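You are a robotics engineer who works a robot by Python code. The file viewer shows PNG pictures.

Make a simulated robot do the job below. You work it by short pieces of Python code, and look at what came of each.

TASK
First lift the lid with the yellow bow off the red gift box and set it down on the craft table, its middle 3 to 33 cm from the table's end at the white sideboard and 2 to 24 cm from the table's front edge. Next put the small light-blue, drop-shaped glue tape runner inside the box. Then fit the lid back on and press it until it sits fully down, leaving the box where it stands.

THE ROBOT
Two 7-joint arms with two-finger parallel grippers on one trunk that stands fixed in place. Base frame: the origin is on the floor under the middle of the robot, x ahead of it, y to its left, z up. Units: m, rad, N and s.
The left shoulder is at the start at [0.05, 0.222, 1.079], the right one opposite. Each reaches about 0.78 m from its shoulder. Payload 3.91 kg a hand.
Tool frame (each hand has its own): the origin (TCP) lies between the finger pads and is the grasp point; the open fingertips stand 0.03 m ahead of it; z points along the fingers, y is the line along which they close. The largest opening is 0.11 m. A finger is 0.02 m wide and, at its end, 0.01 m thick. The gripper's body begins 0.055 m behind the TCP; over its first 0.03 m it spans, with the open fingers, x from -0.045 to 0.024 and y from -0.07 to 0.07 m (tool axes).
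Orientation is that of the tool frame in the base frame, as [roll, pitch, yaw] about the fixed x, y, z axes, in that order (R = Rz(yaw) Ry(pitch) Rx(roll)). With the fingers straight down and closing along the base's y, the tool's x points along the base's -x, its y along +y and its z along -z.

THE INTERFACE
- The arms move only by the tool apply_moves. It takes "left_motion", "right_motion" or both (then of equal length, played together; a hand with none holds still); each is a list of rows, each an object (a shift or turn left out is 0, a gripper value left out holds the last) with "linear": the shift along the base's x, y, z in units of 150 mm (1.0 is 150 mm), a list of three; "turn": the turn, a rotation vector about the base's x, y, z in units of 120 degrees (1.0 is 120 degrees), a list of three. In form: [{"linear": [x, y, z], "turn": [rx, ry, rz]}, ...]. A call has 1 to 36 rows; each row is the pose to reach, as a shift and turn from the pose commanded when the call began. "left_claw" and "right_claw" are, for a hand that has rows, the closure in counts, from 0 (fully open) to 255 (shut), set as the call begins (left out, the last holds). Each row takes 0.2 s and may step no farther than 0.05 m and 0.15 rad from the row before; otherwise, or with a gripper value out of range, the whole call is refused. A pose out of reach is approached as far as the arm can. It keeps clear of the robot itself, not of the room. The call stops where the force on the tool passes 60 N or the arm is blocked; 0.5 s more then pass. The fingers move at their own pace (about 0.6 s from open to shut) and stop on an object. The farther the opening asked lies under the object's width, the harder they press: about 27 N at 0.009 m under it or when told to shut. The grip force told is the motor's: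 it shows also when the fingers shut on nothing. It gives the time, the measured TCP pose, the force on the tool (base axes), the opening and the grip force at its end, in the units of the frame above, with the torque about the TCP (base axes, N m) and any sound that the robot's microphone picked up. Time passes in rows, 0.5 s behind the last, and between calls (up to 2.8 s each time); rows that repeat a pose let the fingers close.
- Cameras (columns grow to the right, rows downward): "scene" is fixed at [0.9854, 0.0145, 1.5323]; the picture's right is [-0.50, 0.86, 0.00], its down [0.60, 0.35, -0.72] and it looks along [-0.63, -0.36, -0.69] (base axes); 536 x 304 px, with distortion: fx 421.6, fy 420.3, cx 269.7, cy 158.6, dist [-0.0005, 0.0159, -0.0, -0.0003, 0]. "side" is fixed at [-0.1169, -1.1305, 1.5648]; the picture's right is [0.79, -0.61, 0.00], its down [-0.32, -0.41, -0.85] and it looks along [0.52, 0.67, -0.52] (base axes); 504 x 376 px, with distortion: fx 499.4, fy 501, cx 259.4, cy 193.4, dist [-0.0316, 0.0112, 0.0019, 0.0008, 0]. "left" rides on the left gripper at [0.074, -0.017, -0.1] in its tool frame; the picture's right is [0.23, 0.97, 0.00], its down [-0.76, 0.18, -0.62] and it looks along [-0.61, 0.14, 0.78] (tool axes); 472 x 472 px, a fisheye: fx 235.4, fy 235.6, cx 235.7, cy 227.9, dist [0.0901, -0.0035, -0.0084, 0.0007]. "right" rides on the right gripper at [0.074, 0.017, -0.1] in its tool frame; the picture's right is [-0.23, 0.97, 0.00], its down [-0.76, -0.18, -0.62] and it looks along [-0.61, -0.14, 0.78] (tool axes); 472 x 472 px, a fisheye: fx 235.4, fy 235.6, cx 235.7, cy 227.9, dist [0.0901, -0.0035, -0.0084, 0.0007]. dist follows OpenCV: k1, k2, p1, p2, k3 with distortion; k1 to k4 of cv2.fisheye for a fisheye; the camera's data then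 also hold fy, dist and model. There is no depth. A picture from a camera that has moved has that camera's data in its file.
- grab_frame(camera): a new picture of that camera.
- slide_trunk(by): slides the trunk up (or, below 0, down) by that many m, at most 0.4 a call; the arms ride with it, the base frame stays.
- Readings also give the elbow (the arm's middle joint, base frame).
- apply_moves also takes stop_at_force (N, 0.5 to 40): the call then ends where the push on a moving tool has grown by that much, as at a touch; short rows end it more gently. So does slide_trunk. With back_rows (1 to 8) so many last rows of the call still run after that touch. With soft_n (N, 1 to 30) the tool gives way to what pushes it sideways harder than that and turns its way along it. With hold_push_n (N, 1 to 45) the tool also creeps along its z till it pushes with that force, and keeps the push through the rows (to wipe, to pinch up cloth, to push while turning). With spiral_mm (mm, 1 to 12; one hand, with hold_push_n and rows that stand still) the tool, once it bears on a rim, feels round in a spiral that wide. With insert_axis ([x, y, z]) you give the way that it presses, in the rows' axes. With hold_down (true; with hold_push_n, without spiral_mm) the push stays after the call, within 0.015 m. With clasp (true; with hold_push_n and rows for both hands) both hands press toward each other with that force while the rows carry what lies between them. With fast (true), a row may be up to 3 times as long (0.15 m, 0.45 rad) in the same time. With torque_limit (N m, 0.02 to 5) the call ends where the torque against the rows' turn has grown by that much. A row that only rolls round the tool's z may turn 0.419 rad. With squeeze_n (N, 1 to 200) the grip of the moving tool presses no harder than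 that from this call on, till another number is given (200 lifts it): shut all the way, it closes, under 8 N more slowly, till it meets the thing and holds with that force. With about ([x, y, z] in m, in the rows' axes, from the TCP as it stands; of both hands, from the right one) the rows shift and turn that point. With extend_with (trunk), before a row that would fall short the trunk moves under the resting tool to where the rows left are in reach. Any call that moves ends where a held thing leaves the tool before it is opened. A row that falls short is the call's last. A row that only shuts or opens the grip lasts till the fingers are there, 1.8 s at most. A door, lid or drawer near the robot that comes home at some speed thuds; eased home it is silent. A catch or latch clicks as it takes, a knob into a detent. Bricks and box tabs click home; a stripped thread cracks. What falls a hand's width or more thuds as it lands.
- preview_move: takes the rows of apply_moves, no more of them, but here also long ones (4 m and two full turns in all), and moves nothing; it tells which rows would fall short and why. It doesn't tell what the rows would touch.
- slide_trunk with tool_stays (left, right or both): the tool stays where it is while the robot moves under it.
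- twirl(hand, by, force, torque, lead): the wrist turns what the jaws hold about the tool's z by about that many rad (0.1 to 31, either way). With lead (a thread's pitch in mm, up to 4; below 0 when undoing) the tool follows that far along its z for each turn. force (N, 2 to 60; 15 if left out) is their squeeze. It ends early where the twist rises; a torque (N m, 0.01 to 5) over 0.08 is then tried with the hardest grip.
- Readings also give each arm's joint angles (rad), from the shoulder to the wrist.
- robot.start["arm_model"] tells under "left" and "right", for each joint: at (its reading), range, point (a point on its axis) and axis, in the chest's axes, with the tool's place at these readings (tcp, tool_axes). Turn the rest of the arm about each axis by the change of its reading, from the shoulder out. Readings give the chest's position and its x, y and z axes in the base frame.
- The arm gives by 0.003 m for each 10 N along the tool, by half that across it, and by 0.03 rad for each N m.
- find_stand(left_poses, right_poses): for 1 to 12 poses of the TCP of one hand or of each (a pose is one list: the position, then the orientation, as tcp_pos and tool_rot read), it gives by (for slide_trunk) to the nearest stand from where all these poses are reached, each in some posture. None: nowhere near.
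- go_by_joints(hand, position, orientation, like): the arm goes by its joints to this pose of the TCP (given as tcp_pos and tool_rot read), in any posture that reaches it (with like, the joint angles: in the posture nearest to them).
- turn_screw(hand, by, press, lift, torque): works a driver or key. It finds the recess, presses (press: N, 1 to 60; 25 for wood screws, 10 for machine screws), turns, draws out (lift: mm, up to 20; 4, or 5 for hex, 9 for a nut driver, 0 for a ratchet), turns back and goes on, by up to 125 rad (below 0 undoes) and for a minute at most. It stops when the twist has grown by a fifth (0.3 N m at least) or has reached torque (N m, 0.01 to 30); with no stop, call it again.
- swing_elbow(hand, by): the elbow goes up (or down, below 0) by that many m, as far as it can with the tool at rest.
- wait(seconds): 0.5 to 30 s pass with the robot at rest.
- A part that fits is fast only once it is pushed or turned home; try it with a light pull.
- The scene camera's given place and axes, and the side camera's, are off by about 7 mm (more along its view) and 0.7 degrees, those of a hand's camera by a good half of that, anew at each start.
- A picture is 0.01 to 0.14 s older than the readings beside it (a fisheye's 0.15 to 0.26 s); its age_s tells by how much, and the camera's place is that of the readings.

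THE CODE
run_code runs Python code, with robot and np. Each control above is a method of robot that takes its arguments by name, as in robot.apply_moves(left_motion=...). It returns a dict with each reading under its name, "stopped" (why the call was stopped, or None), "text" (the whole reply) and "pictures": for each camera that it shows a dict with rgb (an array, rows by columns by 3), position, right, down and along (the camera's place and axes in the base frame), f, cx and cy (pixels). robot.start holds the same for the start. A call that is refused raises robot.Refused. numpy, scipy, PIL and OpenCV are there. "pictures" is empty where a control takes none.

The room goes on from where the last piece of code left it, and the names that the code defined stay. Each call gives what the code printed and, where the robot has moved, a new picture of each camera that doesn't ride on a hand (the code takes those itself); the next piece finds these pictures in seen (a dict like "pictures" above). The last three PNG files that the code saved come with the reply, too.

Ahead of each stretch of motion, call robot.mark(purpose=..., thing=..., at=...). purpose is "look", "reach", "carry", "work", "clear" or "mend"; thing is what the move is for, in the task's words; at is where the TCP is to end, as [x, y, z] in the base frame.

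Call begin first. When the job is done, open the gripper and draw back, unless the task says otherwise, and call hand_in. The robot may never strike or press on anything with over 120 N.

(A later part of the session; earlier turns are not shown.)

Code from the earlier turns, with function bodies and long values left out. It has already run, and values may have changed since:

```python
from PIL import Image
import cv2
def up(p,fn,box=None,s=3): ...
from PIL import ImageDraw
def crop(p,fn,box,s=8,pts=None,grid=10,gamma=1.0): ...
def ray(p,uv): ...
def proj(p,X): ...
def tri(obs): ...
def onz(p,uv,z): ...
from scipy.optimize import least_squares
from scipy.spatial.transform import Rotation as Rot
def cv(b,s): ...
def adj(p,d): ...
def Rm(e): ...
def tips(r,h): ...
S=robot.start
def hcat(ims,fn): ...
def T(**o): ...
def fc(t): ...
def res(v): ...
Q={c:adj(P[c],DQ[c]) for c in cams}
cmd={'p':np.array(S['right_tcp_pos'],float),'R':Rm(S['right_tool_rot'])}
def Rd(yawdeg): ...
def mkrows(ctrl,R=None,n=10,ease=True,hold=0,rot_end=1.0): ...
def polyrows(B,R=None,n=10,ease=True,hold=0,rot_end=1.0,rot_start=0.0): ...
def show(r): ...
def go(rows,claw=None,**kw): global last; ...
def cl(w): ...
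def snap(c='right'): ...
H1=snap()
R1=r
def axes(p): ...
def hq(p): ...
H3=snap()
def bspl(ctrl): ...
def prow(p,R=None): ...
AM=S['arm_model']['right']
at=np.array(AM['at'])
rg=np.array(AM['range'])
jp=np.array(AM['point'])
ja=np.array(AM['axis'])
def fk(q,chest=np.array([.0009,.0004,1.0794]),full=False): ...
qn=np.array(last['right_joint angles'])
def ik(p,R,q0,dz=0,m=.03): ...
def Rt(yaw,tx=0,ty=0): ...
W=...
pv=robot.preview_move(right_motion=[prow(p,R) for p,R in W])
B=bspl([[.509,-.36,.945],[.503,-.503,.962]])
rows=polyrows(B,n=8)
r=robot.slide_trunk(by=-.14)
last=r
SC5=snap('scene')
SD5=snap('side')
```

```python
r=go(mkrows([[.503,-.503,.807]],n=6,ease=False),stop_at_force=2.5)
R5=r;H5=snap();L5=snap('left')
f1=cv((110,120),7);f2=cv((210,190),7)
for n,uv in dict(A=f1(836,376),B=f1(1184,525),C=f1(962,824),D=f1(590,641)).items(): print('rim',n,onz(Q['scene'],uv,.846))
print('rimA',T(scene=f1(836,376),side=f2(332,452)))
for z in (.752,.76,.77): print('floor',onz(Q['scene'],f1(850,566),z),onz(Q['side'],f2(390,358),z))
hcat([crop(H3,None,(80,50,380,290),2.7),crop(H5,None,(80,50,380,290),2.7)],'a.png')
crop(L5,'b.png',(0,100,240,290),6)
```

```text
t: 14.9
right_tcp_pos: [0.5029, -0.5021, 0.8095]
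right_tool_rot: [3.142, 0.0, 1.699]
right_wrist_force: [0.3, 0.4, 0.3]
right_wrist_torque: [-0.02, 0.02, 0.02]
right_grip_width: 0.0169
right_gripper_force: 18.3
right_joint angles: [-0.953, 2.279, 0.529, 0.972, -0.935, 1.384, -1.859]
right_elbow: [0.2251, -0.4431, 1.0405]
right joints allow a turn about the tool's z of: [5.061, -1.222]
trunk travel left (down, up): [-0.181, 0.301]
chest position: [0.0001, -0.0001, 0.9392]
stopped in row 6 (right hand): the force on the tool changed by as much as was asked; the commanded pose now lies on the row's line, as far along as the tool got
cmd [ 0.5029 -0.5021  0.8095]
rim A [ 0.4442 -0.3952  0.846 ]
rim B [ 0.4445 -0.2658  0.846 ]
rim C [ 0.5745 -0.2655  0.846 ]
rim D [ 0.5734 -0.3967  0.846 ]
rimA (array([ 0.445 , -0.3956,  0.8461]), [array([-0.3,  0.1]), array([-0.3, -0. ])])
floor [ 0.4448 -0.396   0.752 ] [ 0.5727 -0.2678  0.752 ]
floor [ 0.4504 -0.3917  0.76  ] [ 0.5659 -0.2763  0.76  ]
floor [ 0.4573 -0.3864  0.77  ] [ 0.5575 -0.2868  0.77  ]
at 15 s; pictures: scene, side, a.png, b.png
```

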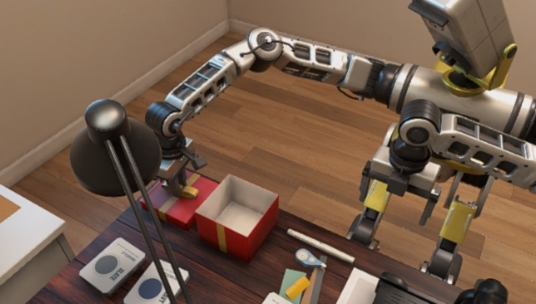

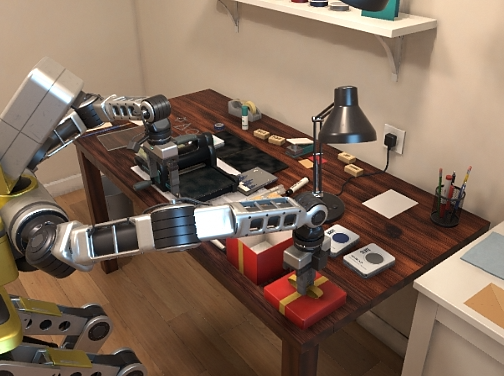

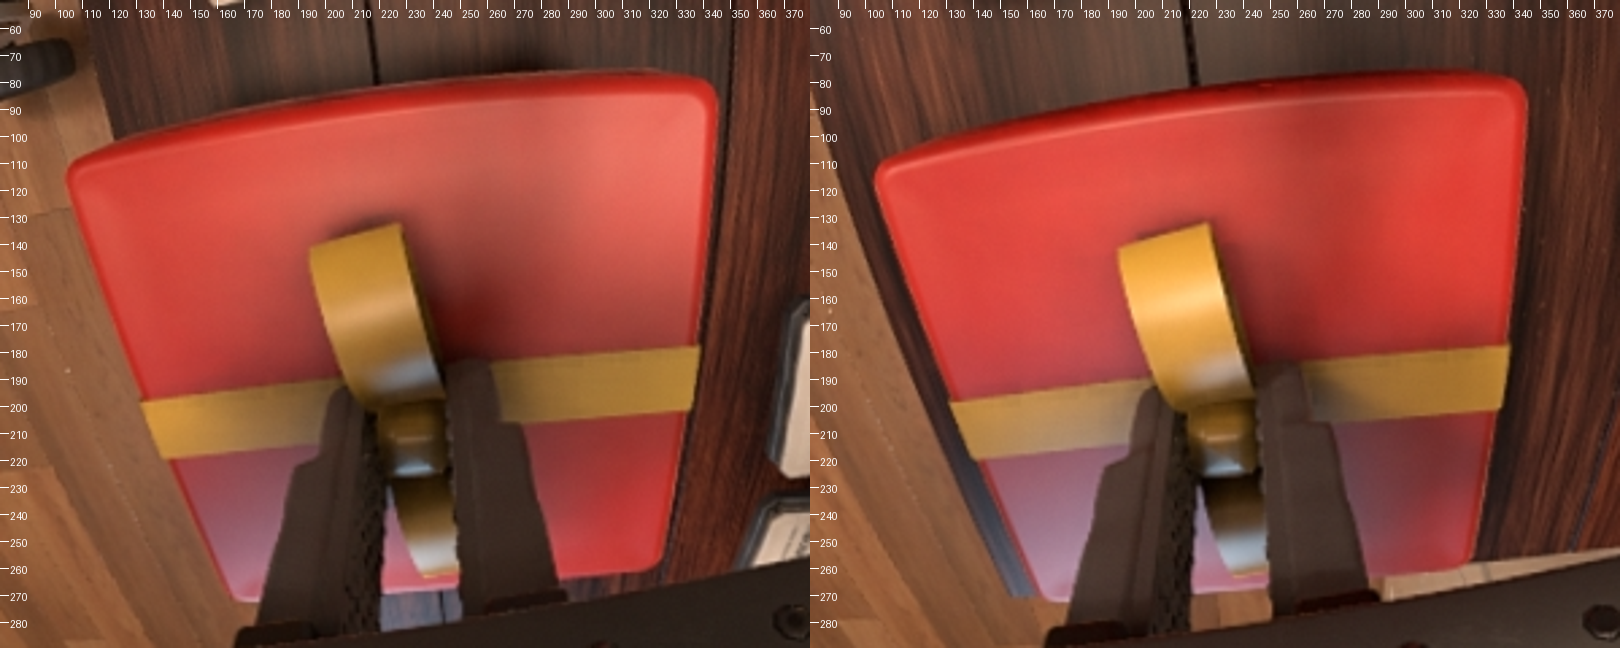

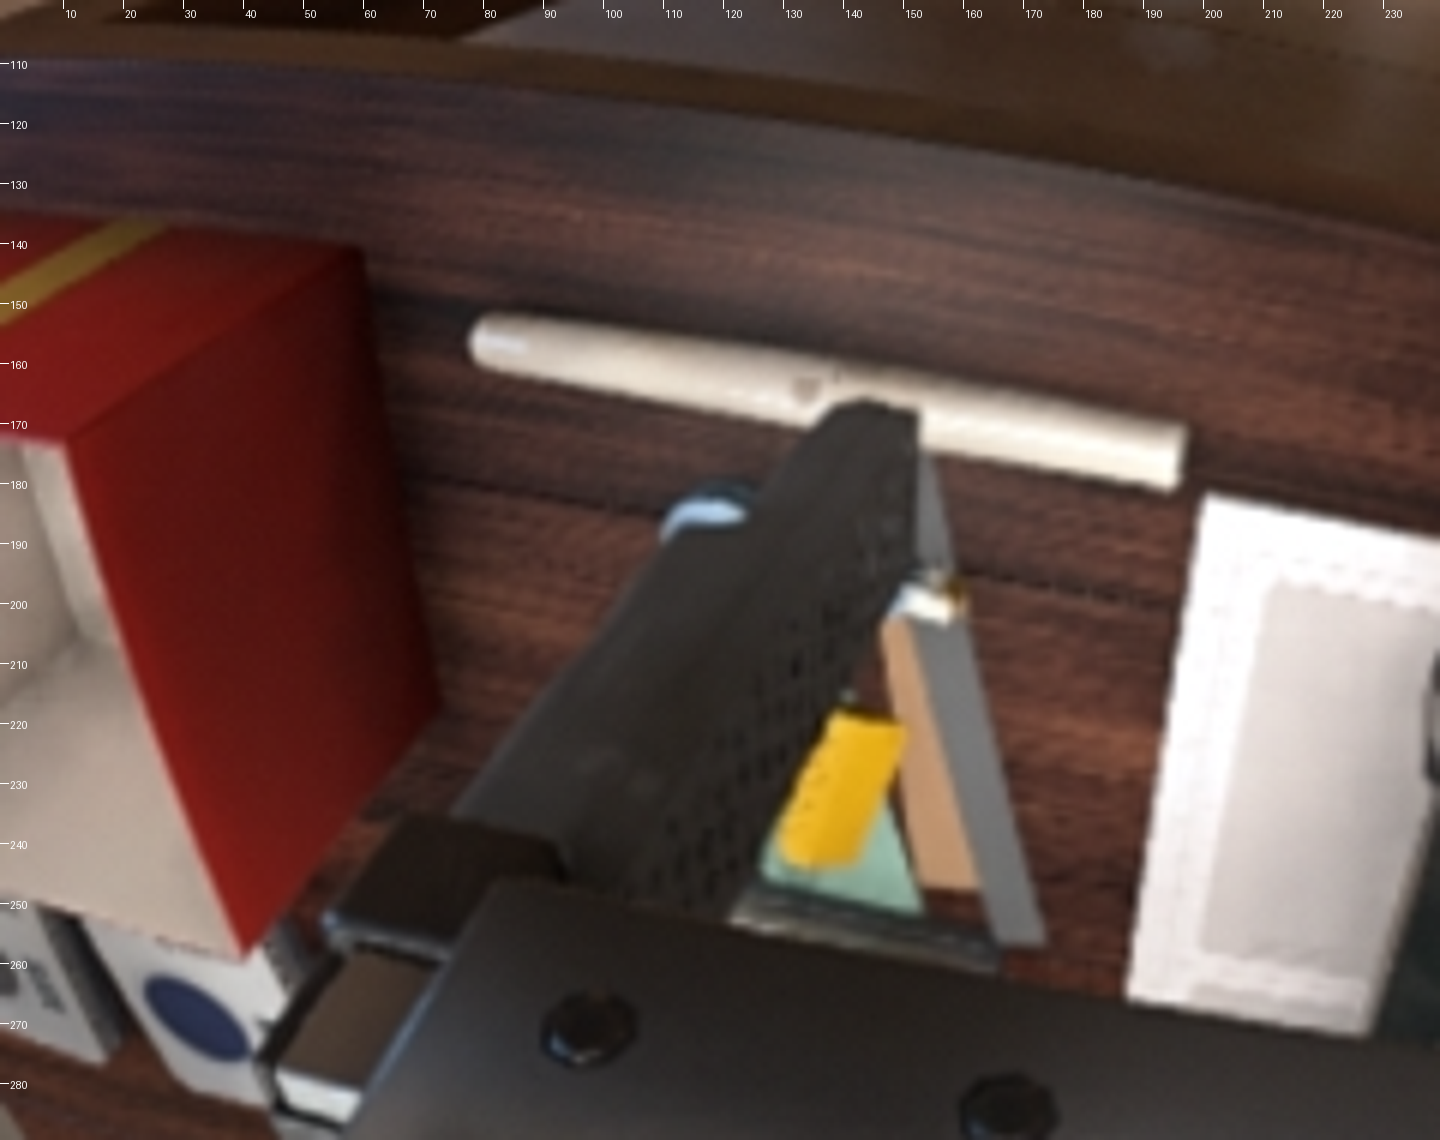

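```python
def ortho(p,z,xr,yr,res=.0002,gamma=.8,step=.01):
    xs=np.arange(xr[0],xr[1],res);ys=np.arange(yr[1],yr[0],-res)
    X,Y=np.meshgrid(xs,ys);uv=proj(p,np.c_[X.ravel(),Y.ravel(),np.full(X.size,z)]).astype(np.float32)
    a=cv2.remap(p['rgb'],uv[:,0].reshape(X.shape),uv[:,1].reshape(X.shape),cv2.INTER_CUBIC)
    im=Image.fromarray((255*(a/255.)**gamma).astype(np.uint8));d=ImageDraw.Draw(im,'RGBA')
    for x in np.arange(np.ceil(xr[0]/step)*step,xr[1],step):
        u=(x-xr[0])/res;d.line([(u,0),(u,im.height)],fill=(0,255,255,60));d.text((u+1,0),'%.2f'%x,fill='white')
    for y in np.arange(np.ceil(yr[0]/step)*step,yr[1],step):
        v=(yr[1]-y)/res;d.line([(0,v),(im.width,v)],fill=(0,255,255,60));d.text((0,v),'%.2f'%y,fill='white')
    return im
hcat([ortho(Q[c],.7633,(.44,.57),(-.23,-.10),.00022) for c in('scene','right','left')],'a.png')
# gripper body extents in tool frame
q=hq(H1);Rr=Rm(R1['right_tool_rot']);f=cv((0,0),2.5)
for uv in (f(210,747),f(975,637),f(163,857),f(1046,762),f(105,1035),f(1145,1000)):
    o,d=ray(q,uv);o=Rr.T@(o-R1['right_tcp_pos']);d=Rr.T@d
    print([o+d*(x-o[0])/d[0] for x in(.02,.024)])
```

```text
[array([ 0.02  , -0.0531, -0.0526]), array([ 0.024 , -0.0478, -0.0559])]
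[array([ 0.02  ,  0.0557, -0.0531]), array([ 0.024 ,  0.0531, -0.0563])]
[array([ 0.02  , -0.0524, -0.0717]), array([ 0.024 , -0.0472, -0.0736])]
[array([ 0.02  ,  0.0554, -0.0716]), array([ 0.024 ,  0.0529, -0.0735])]
[array([ 0.02  , -0.0509, -0.0966]), array([ 0.024 , -0.0457, -0.0967])]
[array([ 0.02  ,  0.0544, -0.0967]), array([ 0.024 ,  0.052 , -0.0968])]
at 15 s; pictures: a.png
```

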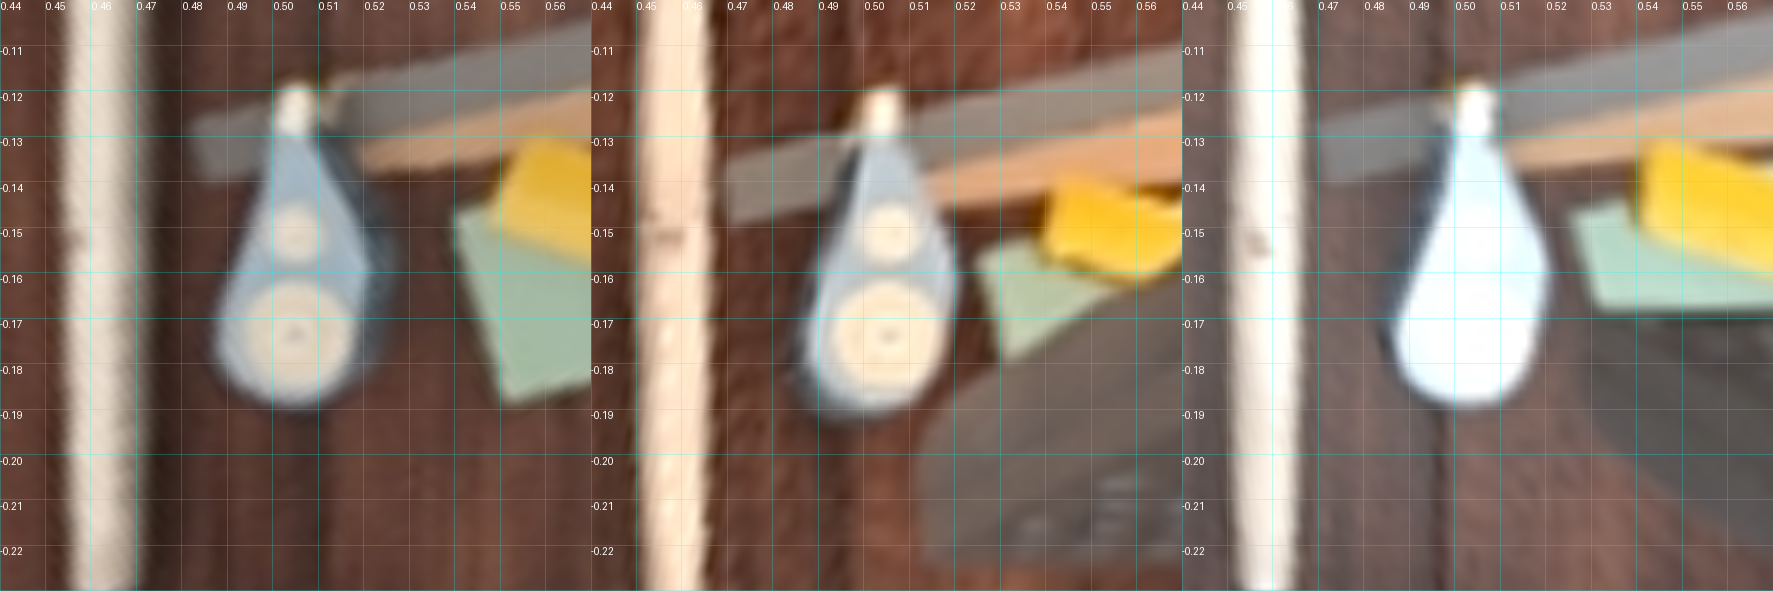

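```python
def Rl(yaw,t): return Rot.from_euler('z',yaw-90,degrees=True).as_matrix()@Rt(90,t)
RG=Rl(77,10);tipc=np.array([.504,-.168,.7545]);PG=tipc-.03*RG[:,2];print(PG,ik(PG,RG,qn,.14,.03))
lidp=np.array([.503,-.503,.8095]);cmd['p']=lidp.copy();cmd['R']=Rd(97.3)
B=bspl([[.503,-.503,.87],[.503,-.48,.925],[.503,-.3,.925],[PG[0],PG[1],.925],PG+[0,0,.045]])
print(B[::35])
rows=polyrows(B,RG,n=17,rot_start=.2,rot_end=.85)
pv=robot.preview_move(right_motion=rows+[prow(PG,RG)]);print(pv['text'])
assert 'every row' in pv['text']
robot.mark(purpose='clear',thing='lid with the yellow bow',at=lidp.tolist())
r=go(mkrows([cmd['p']],n=1),claw=cl(.044));R6=r;H6=snap()
robot.mark(purpose='reach',thing='glue tape runner',at=PG.tolist())
r=go(rows);R7=r;H7=snap();SC7=snap('scene');SD7=snap('side')
up(H7,'a.png',s=2.2)
ortho(hq(H7),.7633,(.44,.57),(-.23,-.10),.00015).save('b.png')
hcat([crop(SC7,None,(265,170,365,290),7,proj(Q['scene'],tips(r,'right'))),crop(SD7,None,(190,160,360,340),5,proj(Q['side'],tips(r,'right')))],'c.png')
```

```text
[ 0.5028 -0.1731  0.784 ] (array([-1.0658,  2.5351,  0.9168,  1.553 , -1.0237,  1.1177, -0.645 ]), np.float64(1.0548365744443845e-05))
[[ 0.503  -0.503   0.8095]
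 [ 0.503  -0.5021  0.8409]
 [ 0.503  -0.4994  0.867 ]
 [ 0.503  -0.4949  0.888 ]
 [ 0.503  -0.4875  0.9038]
 [ 0.503  -0.4695  0.9152]
 [ 0.503  -0.4391  0.9222]
 [ 0.503  -0.3964  0.925 ]
 [ 0.503  -0.3476  0.925 ]
 [ 0.503  -0.3028  0.925 ]
 [ 0.5029 -0.2622  0.925 ]
 [ 0.5029 -0.2261  0.9243]
 [ 0.5029 -0.1985  0.9121]
 [ 0.5028 -0.181   0.8848]
 [ 0.5028 -0.1734  0.8424]]
every row is in reach
t: 15.4
right_tcp_pos: [0.5029, -0.5022, 0.8095]
right_tool_rot: [3.142, 0.0, 1.699]
right_wrist_force: [0.1, -0.2, 0.4]
right_mean force: [0.27, 0.26, -0.08]
right_wrist_torque: [0.0, 0.02, 0.01]
right_grip_width: 0.0439
right_gripper_force: 0.0
right_joint angles: [-0.953, 2.279, 0.529, 0.972, -0.935, 1.386, -1.859]
right_elbow: [0.2251, -0.4431, 1.0405]
right joints allow a turn about the tool's z of: [5.061, -1.222]
trunk travel left (down, up): [-0.181, 0.301]
chest position: [0.0001, -0.0001, 0.9392]
cmd [ 0.503  -0.503   0.8095]
t: 19.3
right_tcp_pos: [0.5025, -0.1739, 0.8297]
right_tool_rot: [3.138, -0.175, 1.345]
right_wrist_force: [0.1, -0.2, -0.6]
right_wrist_torque: [0.01, -0.02, 0.0]
right_grip_width: 0.0439
right_gripper_force: 0.0
right_joint angles: [-0.951, 2.566, 0.878, 1.52, -0.915, 1.18, -0.688]
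right_elbow: [0.265, -0.3739, 1.0782]
right joints allow a turn about the tool's z of: [3.665, -2.443]
trunk travel left (down, up): [-0.181, 0.301]
chest position: [0.0001, -0.0001, 0.939]
cmd [ 0.5028 -0.1731  0.829 ]
at 19 s; pictures: scene, side, a.png, b.png, c.png
```

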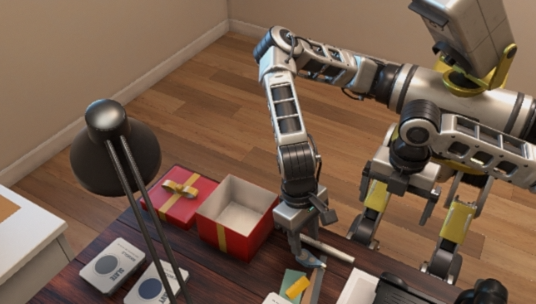

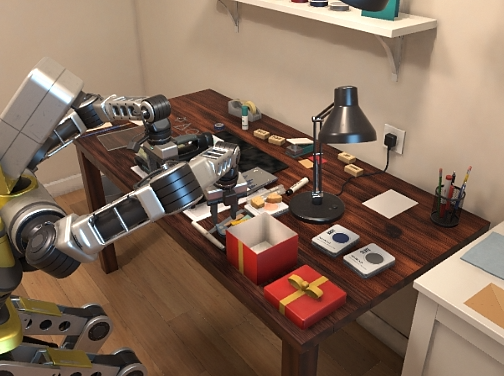

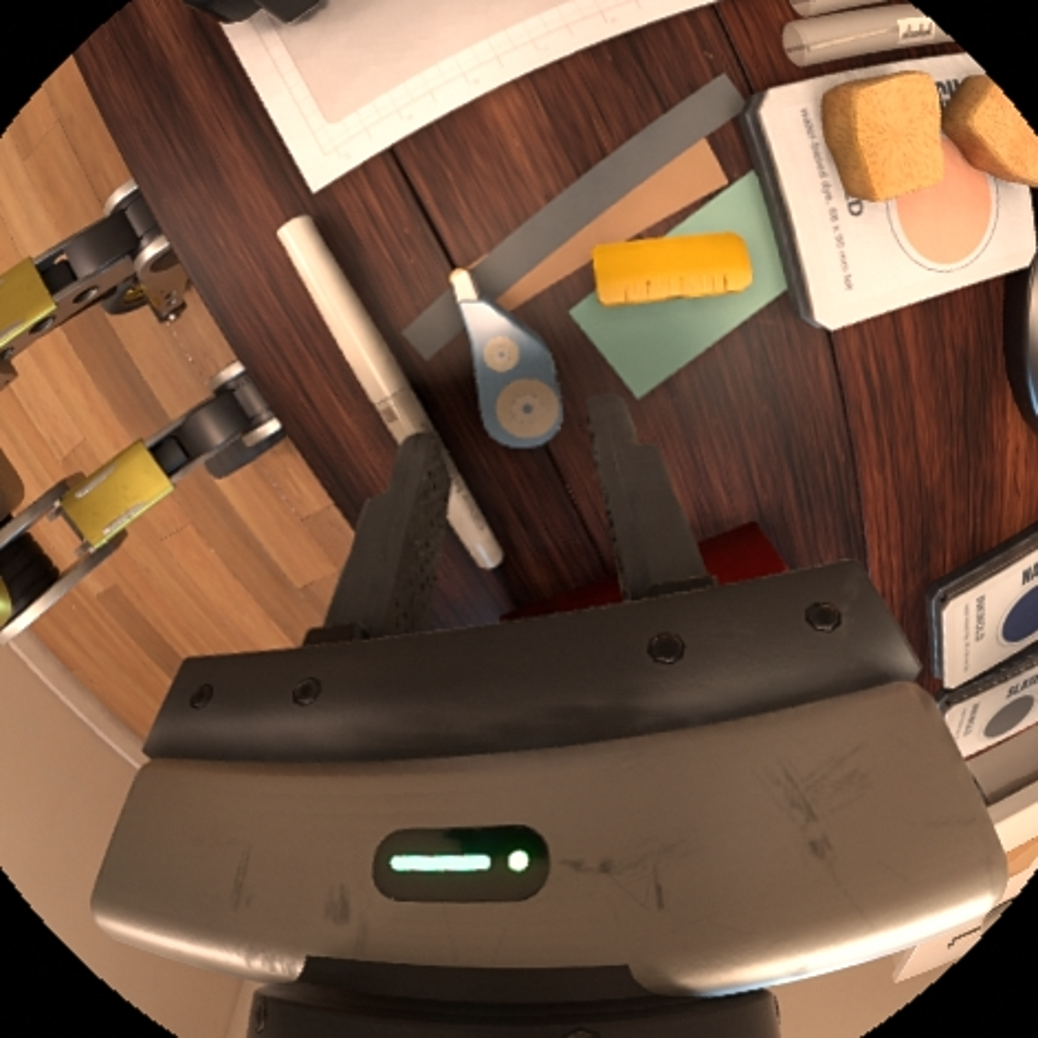

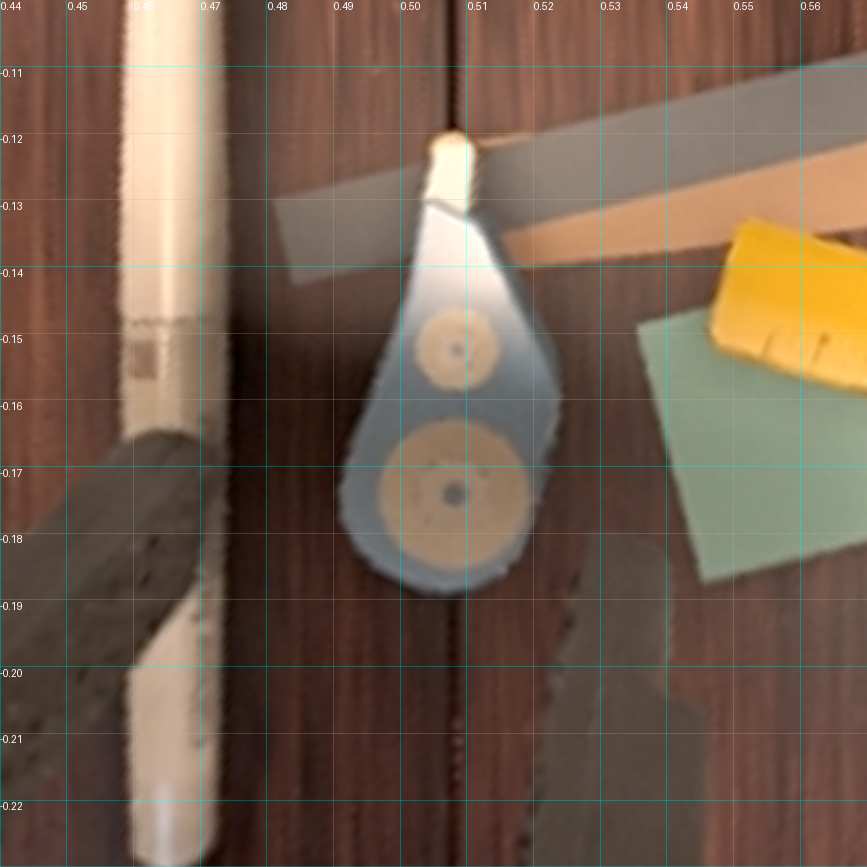

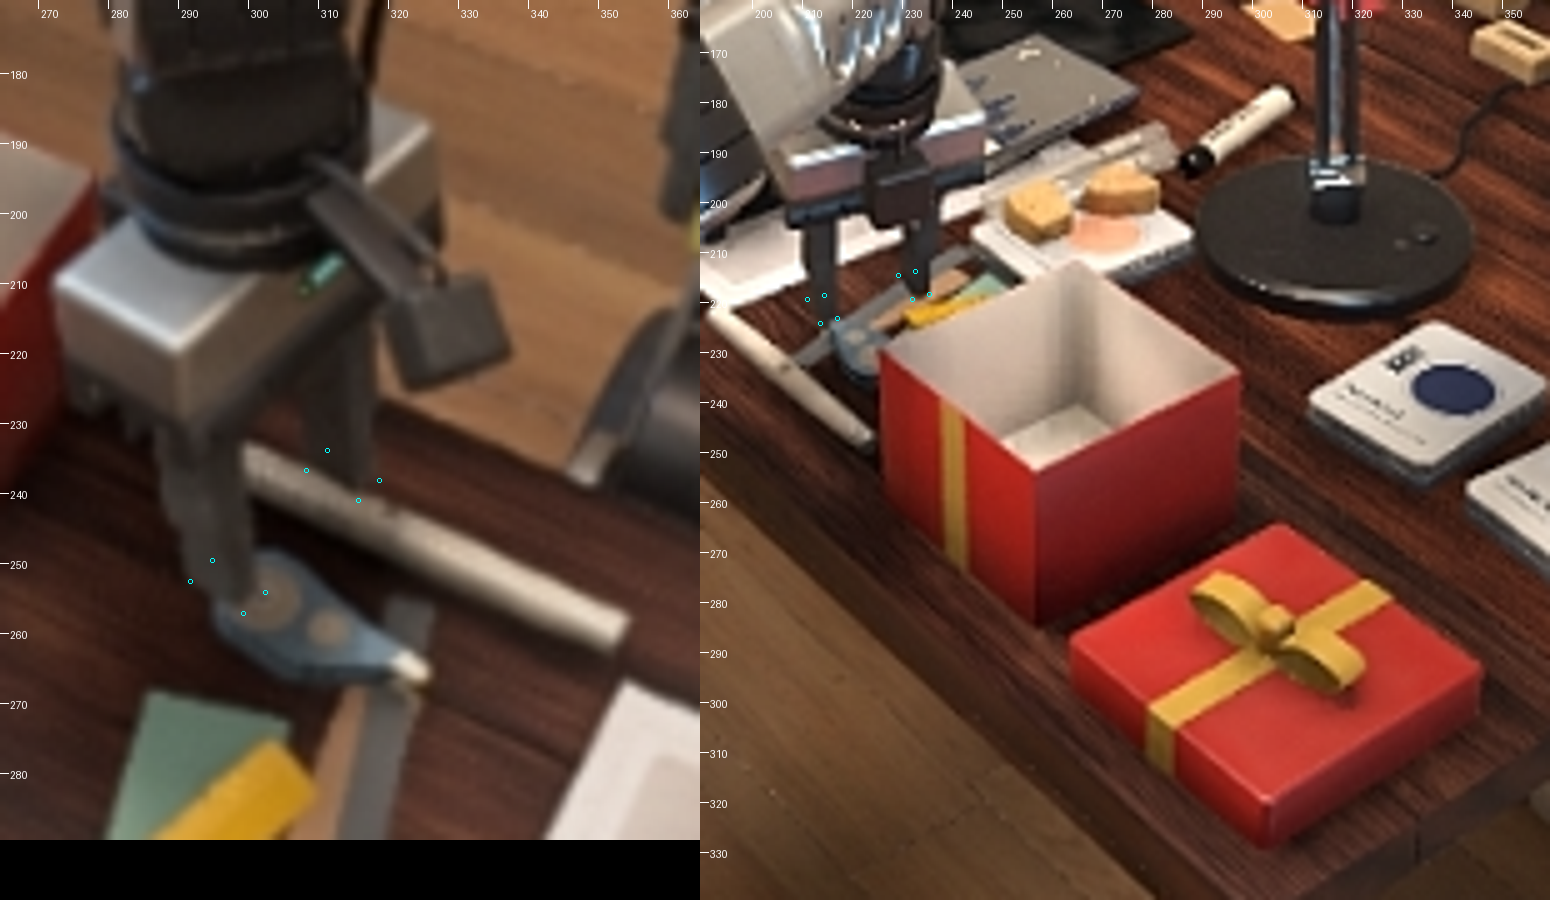

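```python
RG=Rl(74.5,10);tipc=np.array([.505,-.1675,.7548]);PG=tipc-.03*RG[:,2]
r=go(mkrows([PG],RG,n=6))
assert not r['stopped'] and np.linalg.norm(r['right_wrist_force'])<3
r=go(mkrows([cmd['p']],n=1,hold=1),claw=255,squeeze_n=12);R8=r
H8=snap();crop(H8,'a.png',(120,70,350,290),5,gamma=.75)
```

```text
t: 20.8
right_tcp_pos: [0.5042, -0.1723, 0.7858]
right_tool_rot: [3.139, -0.173, 1.298]
right_wrist_force: [-0.7, -0.5, -0.8]
right_wrist_torque: [0.0, -0.01, -0.02]
right_grip_width: 0.0439
right_gripper_force: 0.0
right_joint angles: [-1.028, 2.567, 0.853, 1.548, -0.976, 1.079, -0.623]
right_elbow: [0.2801, -0.3723, 1.0627]
right joints allow a turn about the tool's z of: [3.491, -2.443]
trunk travel left (down, up): [-0.181, 0.301]
chest position: [-0.0007, -0.0006, 0.9399]
cmd [ 0.5036 -0.1725  0.7843]
t: 22.2
right_tcp_pos: [0.5039, -0.1724, 0.7857]
right_tool_rot: [3.139, -0.173, 1.298]
right_wrist_force: [0.9, 0.3, 0.6]
right_mean force: [0.21, -0.12, 0.08]
right_wrist_torque: [0.05, -0.01, 0.0]
right_grip_width: 0.0298
right_gripper_force: 10.9
right_joint angles: [-1.028, 2.566, 0.853, 1.548, -0.976, 1.079, -0.623]
right_elbow: [0.2801, -0.3723, 1.0627]
right joints allow a turn about the tool's z of: [3.491, -2.443]
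trunk travel left (down, up): [-0.181, 0.301]
chest position: [-0.0007, -0.0006, 0.9399]
cmd [ 0.5036 -0.1725  0.7843]
at 22 s; pictures: scene, side, a.png
```

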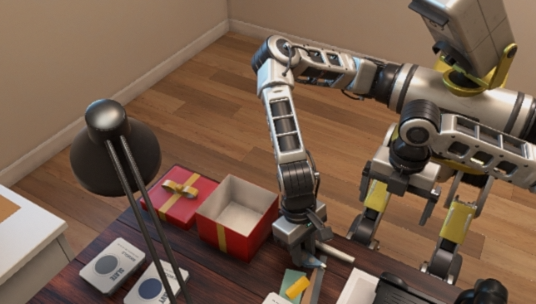

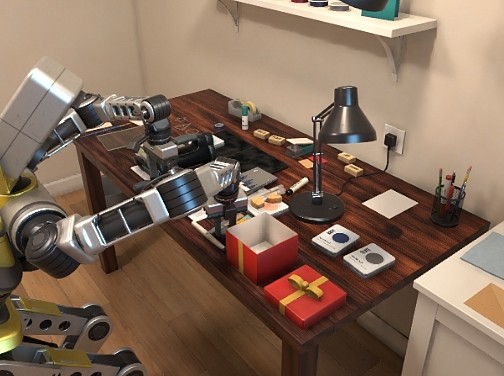

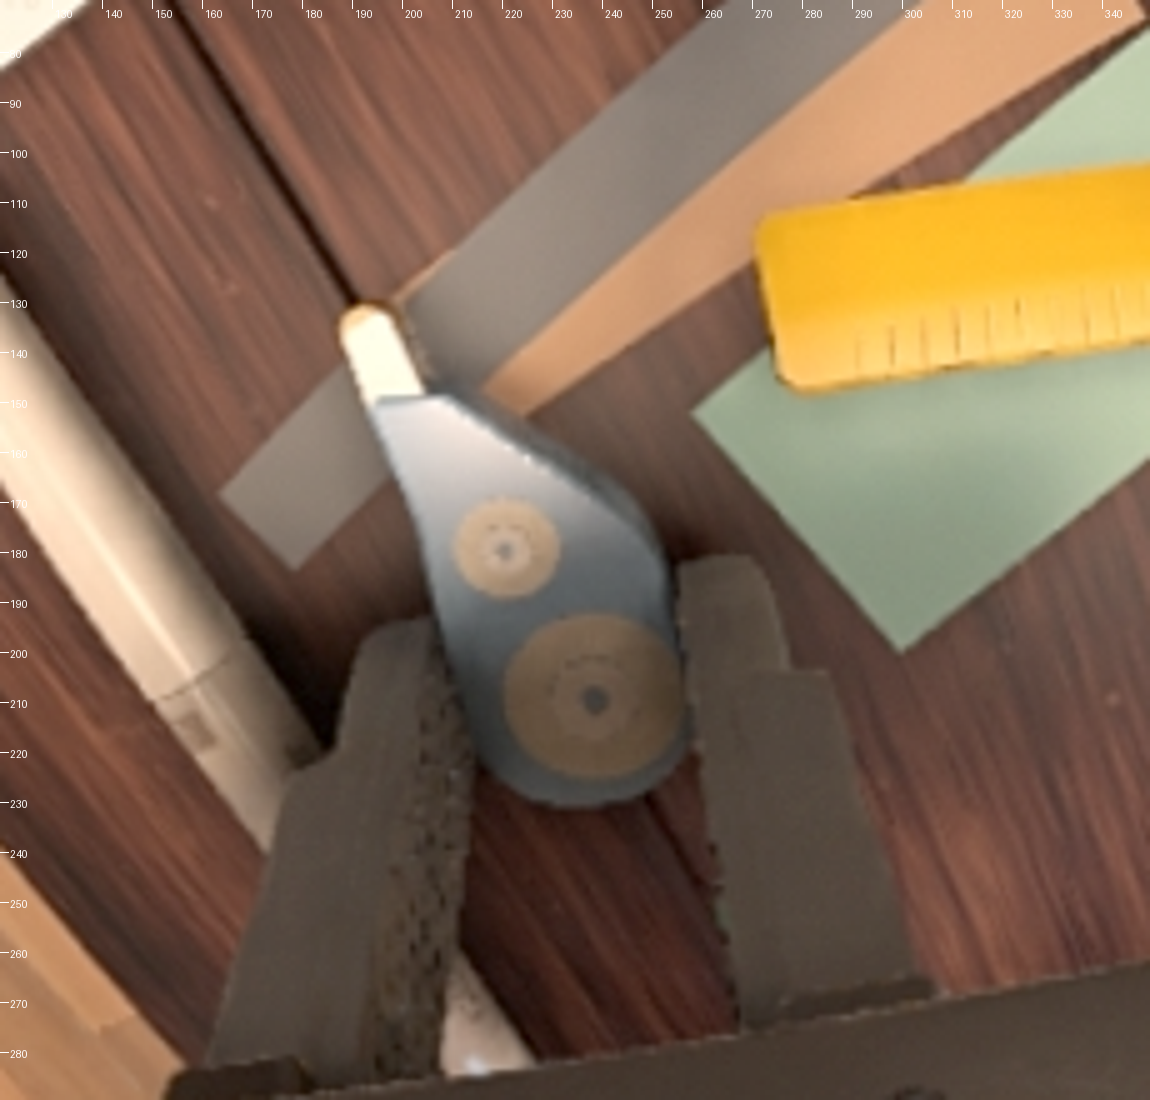

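```python
RB=Rl(90,7);tipb=np.array([.5093,-.327,.761]);PB=tipb-.03*RB[:,2];print(PB)
B=bspl([PG+[0,0,.07],PG+[0,-.015,.14],[PB[0],PB[1]+.01,.93],[PB[0],PB[1],.885]]);print(B[::35])
rows=polyrows(B,RB,n=14,rot_start=.15,rot_end=.85)
pv=robot.preview_move(right_motion=rows+[prow(PB-[0,0,.005],RB)]);print(pv['text'])
assert 'every row' in pv['text']
m=(B[:,1]<-.225)&(B[:,1]>-.325);print(B[m][:,2].min());assert B[m][:,2].min()>.895
robot.mark(purpose='carry',thing='glue tape runner',at=PB.tolist())
r=go(rows);R9=r;H9=snap();SC9=snap('scene');SD9=snap('side')
up(H9,'a.png',s=2.2)
hcat([crop(SC9,None,(170,130,295,270),6,gamma=.8),crop(SD9,None,(200,150,330,290),6,gamma=.8)],'b.png')
```

```text
[ 0.5093 -0.3307  0.7908]
[[ 0.5036 -0.1725  0.7843]
 [ 0.5036 -0.1729  0.8123]
 [ 0.5036 -0.1738  0.8371]
 [ 0.5036 -0.1755  0.8588]
 [ 0.5036 -0.1778  0.8774]
 [ 0.5036 -0.181   0.8929]
 [ 0.5038 -0.188   0.9055]
 [ 0.5042 -0.2003  0.9153]
 [ 0.5049 -0.2179  0.9222]
 [ 0.5059 -0.2406  0.9262]
 [ 0.507  -0.2673  0.9272]
 [ 0.508  -0.2904  0.9242]
 [ 0.5087 -0.3084  0.917 ]
 [ 0.5091 -0.3214  0.9055]
 [ 0.5093 -0.3294  0.8897]]
every row is in reach
0.9001122551067546
t: 25.5
right_tcp_pos: [0.5096, -0.3299, 0.8862]
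right_tool_rot: [-3.138, -0.12, 1.566]
right_wrist_force: [-0.4, -0.2, -0.5]
right_wrist_torque: [-0.04, 0.0, 0.01]
right_grip_width: 0.0298
right_gripper_force: 10.4
right_joint angles: [-0.908, 2.342, 0.911, 1.26, -0.99, 1.541, -1.258]
right_elbow: [0.2304, -0.4245, 1.0611]
right joints allow a turn about the tool's z of: [4.363, -1.745]
trunk travel left (down, up): [-0.181, 0.301]
chest position: [-0.0009, -0.0001, 0.9385]
cmd [ 0.5093 -0.3307  0.885 ]
at 25 s; pictures: scene, side, a.png, b.png
```

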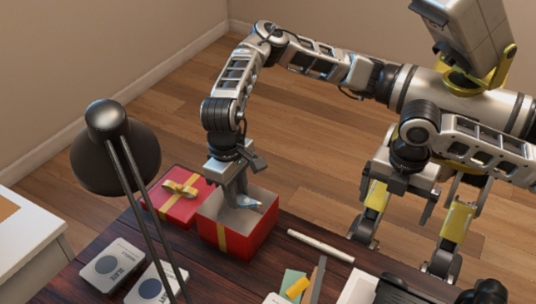

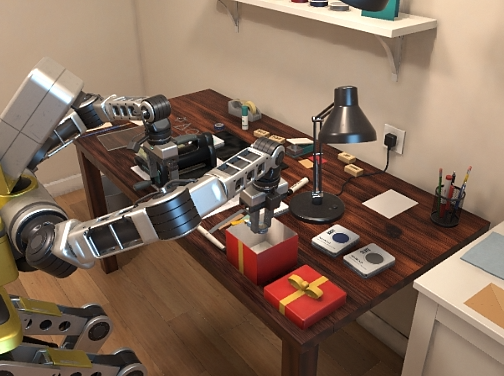

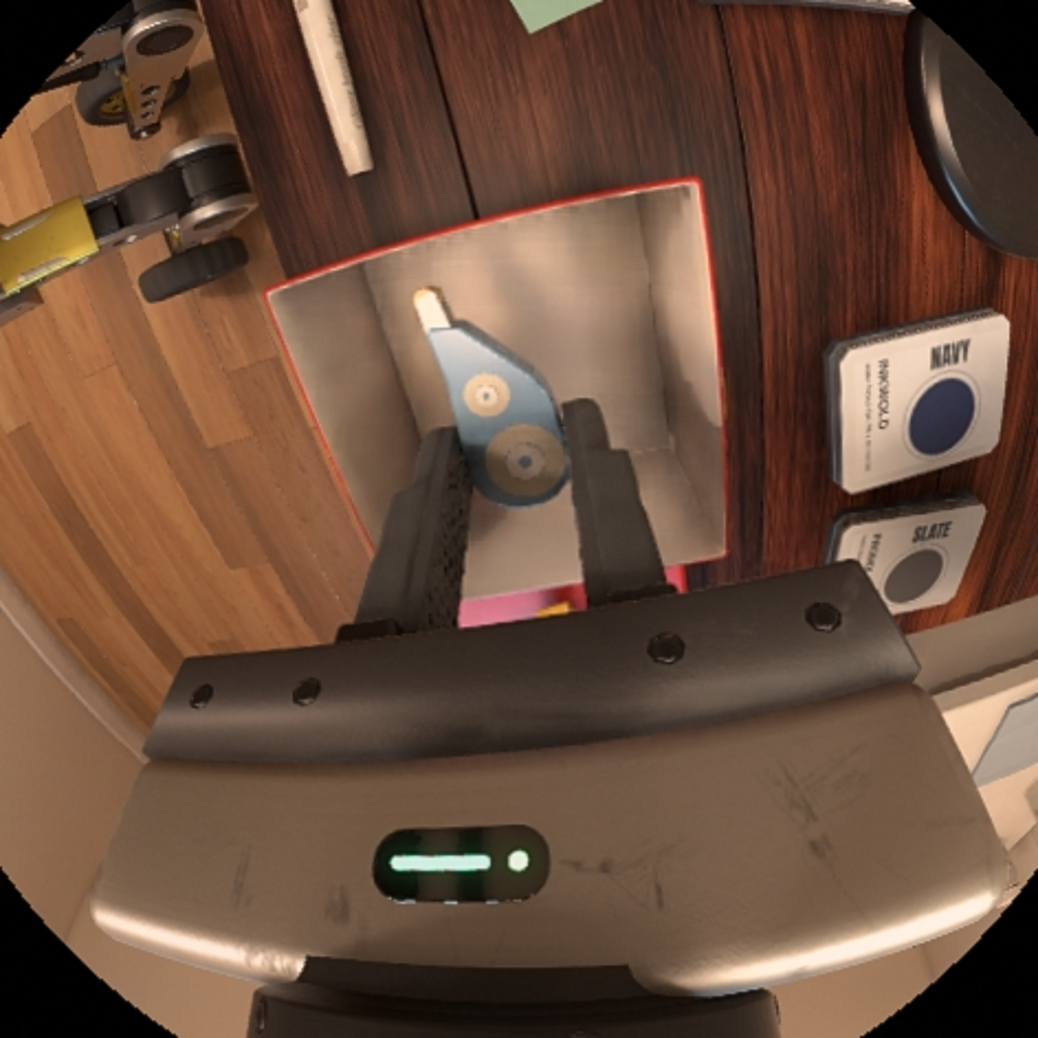

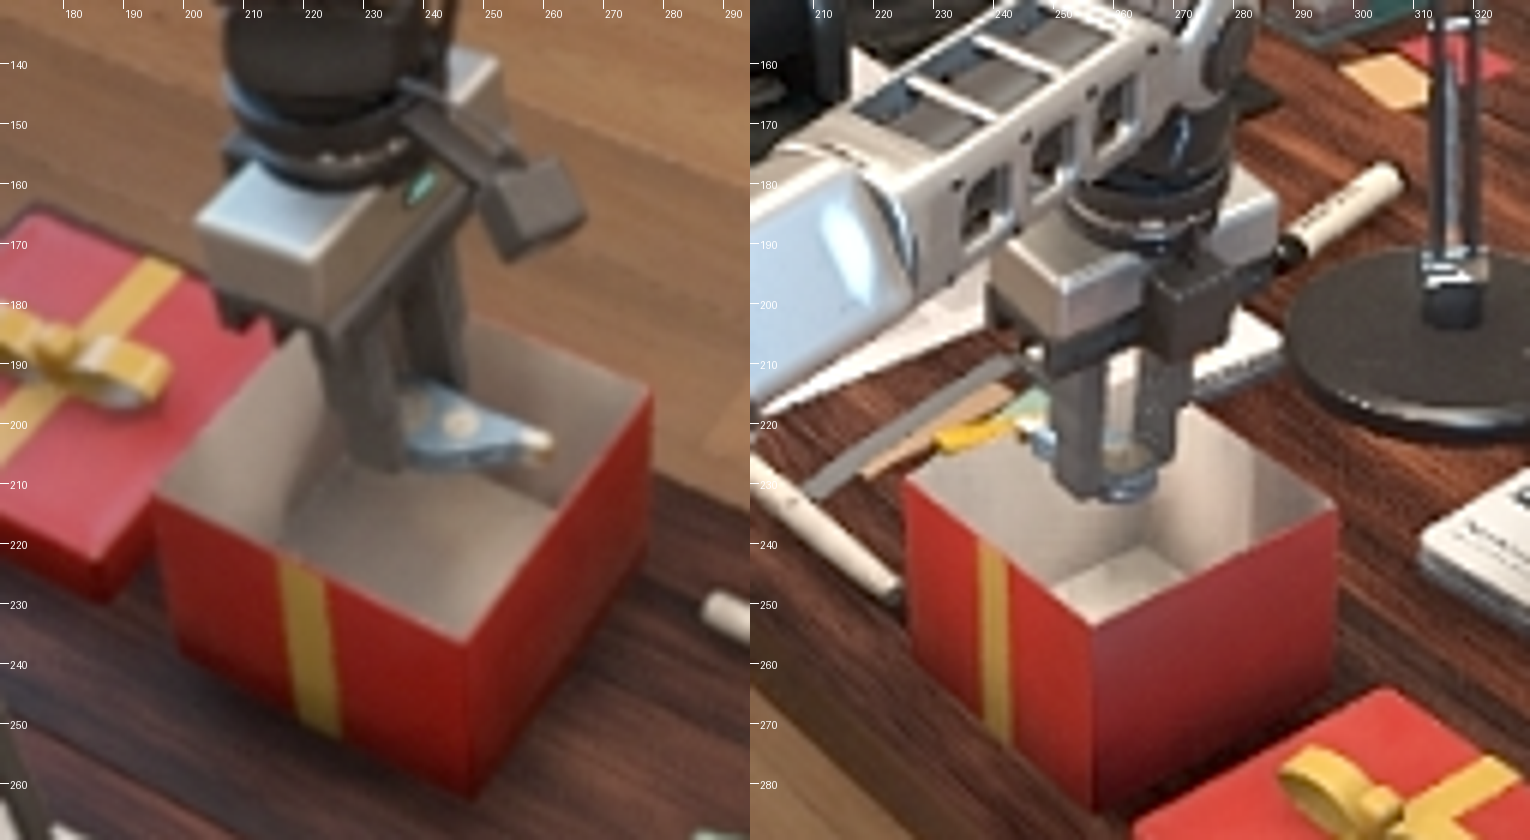

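```python
r=go(mkrows([[PB[0],PB[1],.805]],n=6))
assert not r['stopped'] and np.linalg.norm(r['right_wrist_force'])<3
r=go(mkrows([[PB[0],PB[1],.788]],n=6,ease=False),stop_at_force=2.0);R10=r
H10=snap();SC10=snap('scene');SD10=snap('side')
up(H10,'a.png',s=2.2)
hcat([crop(SC10,None,(170,130,295,270),6,gamma=.8),crop(SD10,None,(200,150,330,290),6,gamma=.8)],'b.png')
```

```text
t: 27.0
right_tcp_pos: [0.509, -0.3314, 0.8043]
right_tool_rot: [-3.14, -0.119, 1.567]
right_wrist_force: [0.6, -0.2, -0.1]
right_wrist_torque: [0.01, 0.01, 0.0]
right_grip_width: 0.0298
right_gripper_force: 10.9
right_joint angles: [-1.0, 2.314, 0.824, 1.358, -1.016, 1.337, -1.25]
right_elbow: [0.2355, -0.4309, 1.042]
right joints allow a turn about the tool's z of: [4.363, -1.745]
trunk travel left (down, up): [-0.181, 0.301]
chest position: [-0.001, -0.0001, 0.9387]
cmd [ 0.5093 -0.3307  0.805 ]
t: 28.6
right_tcp_pos: [0.5078, -0.3303, 0.7894]
right_tool_rot: [-3.14, -0.12, 1.567]
right_wrist_force: [0.5, 0.0, 1.7]
right_wrist_torque: [0.06, 0.0, 0.03]
right_grip_width: 0.0298
right_gripper_force: 10.3
right_joint angles: [-1.026, 2.313, 0.813, 1.367, -1.023, 1.297, -1.25]
right_elbow: [0.2381, -0.429, 1.0364]
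right joints allow a turn about the tool's z of: [4.363, -1.745]
trunk travel left (down, up): [-0.181, 0.301]
chest position: [-0.001, -0.0001, 0.9387]
cmd [ 0.5093 -0.3307  0.788 ]
at 29 s; pictures: scene, side, a.png, b.png
```

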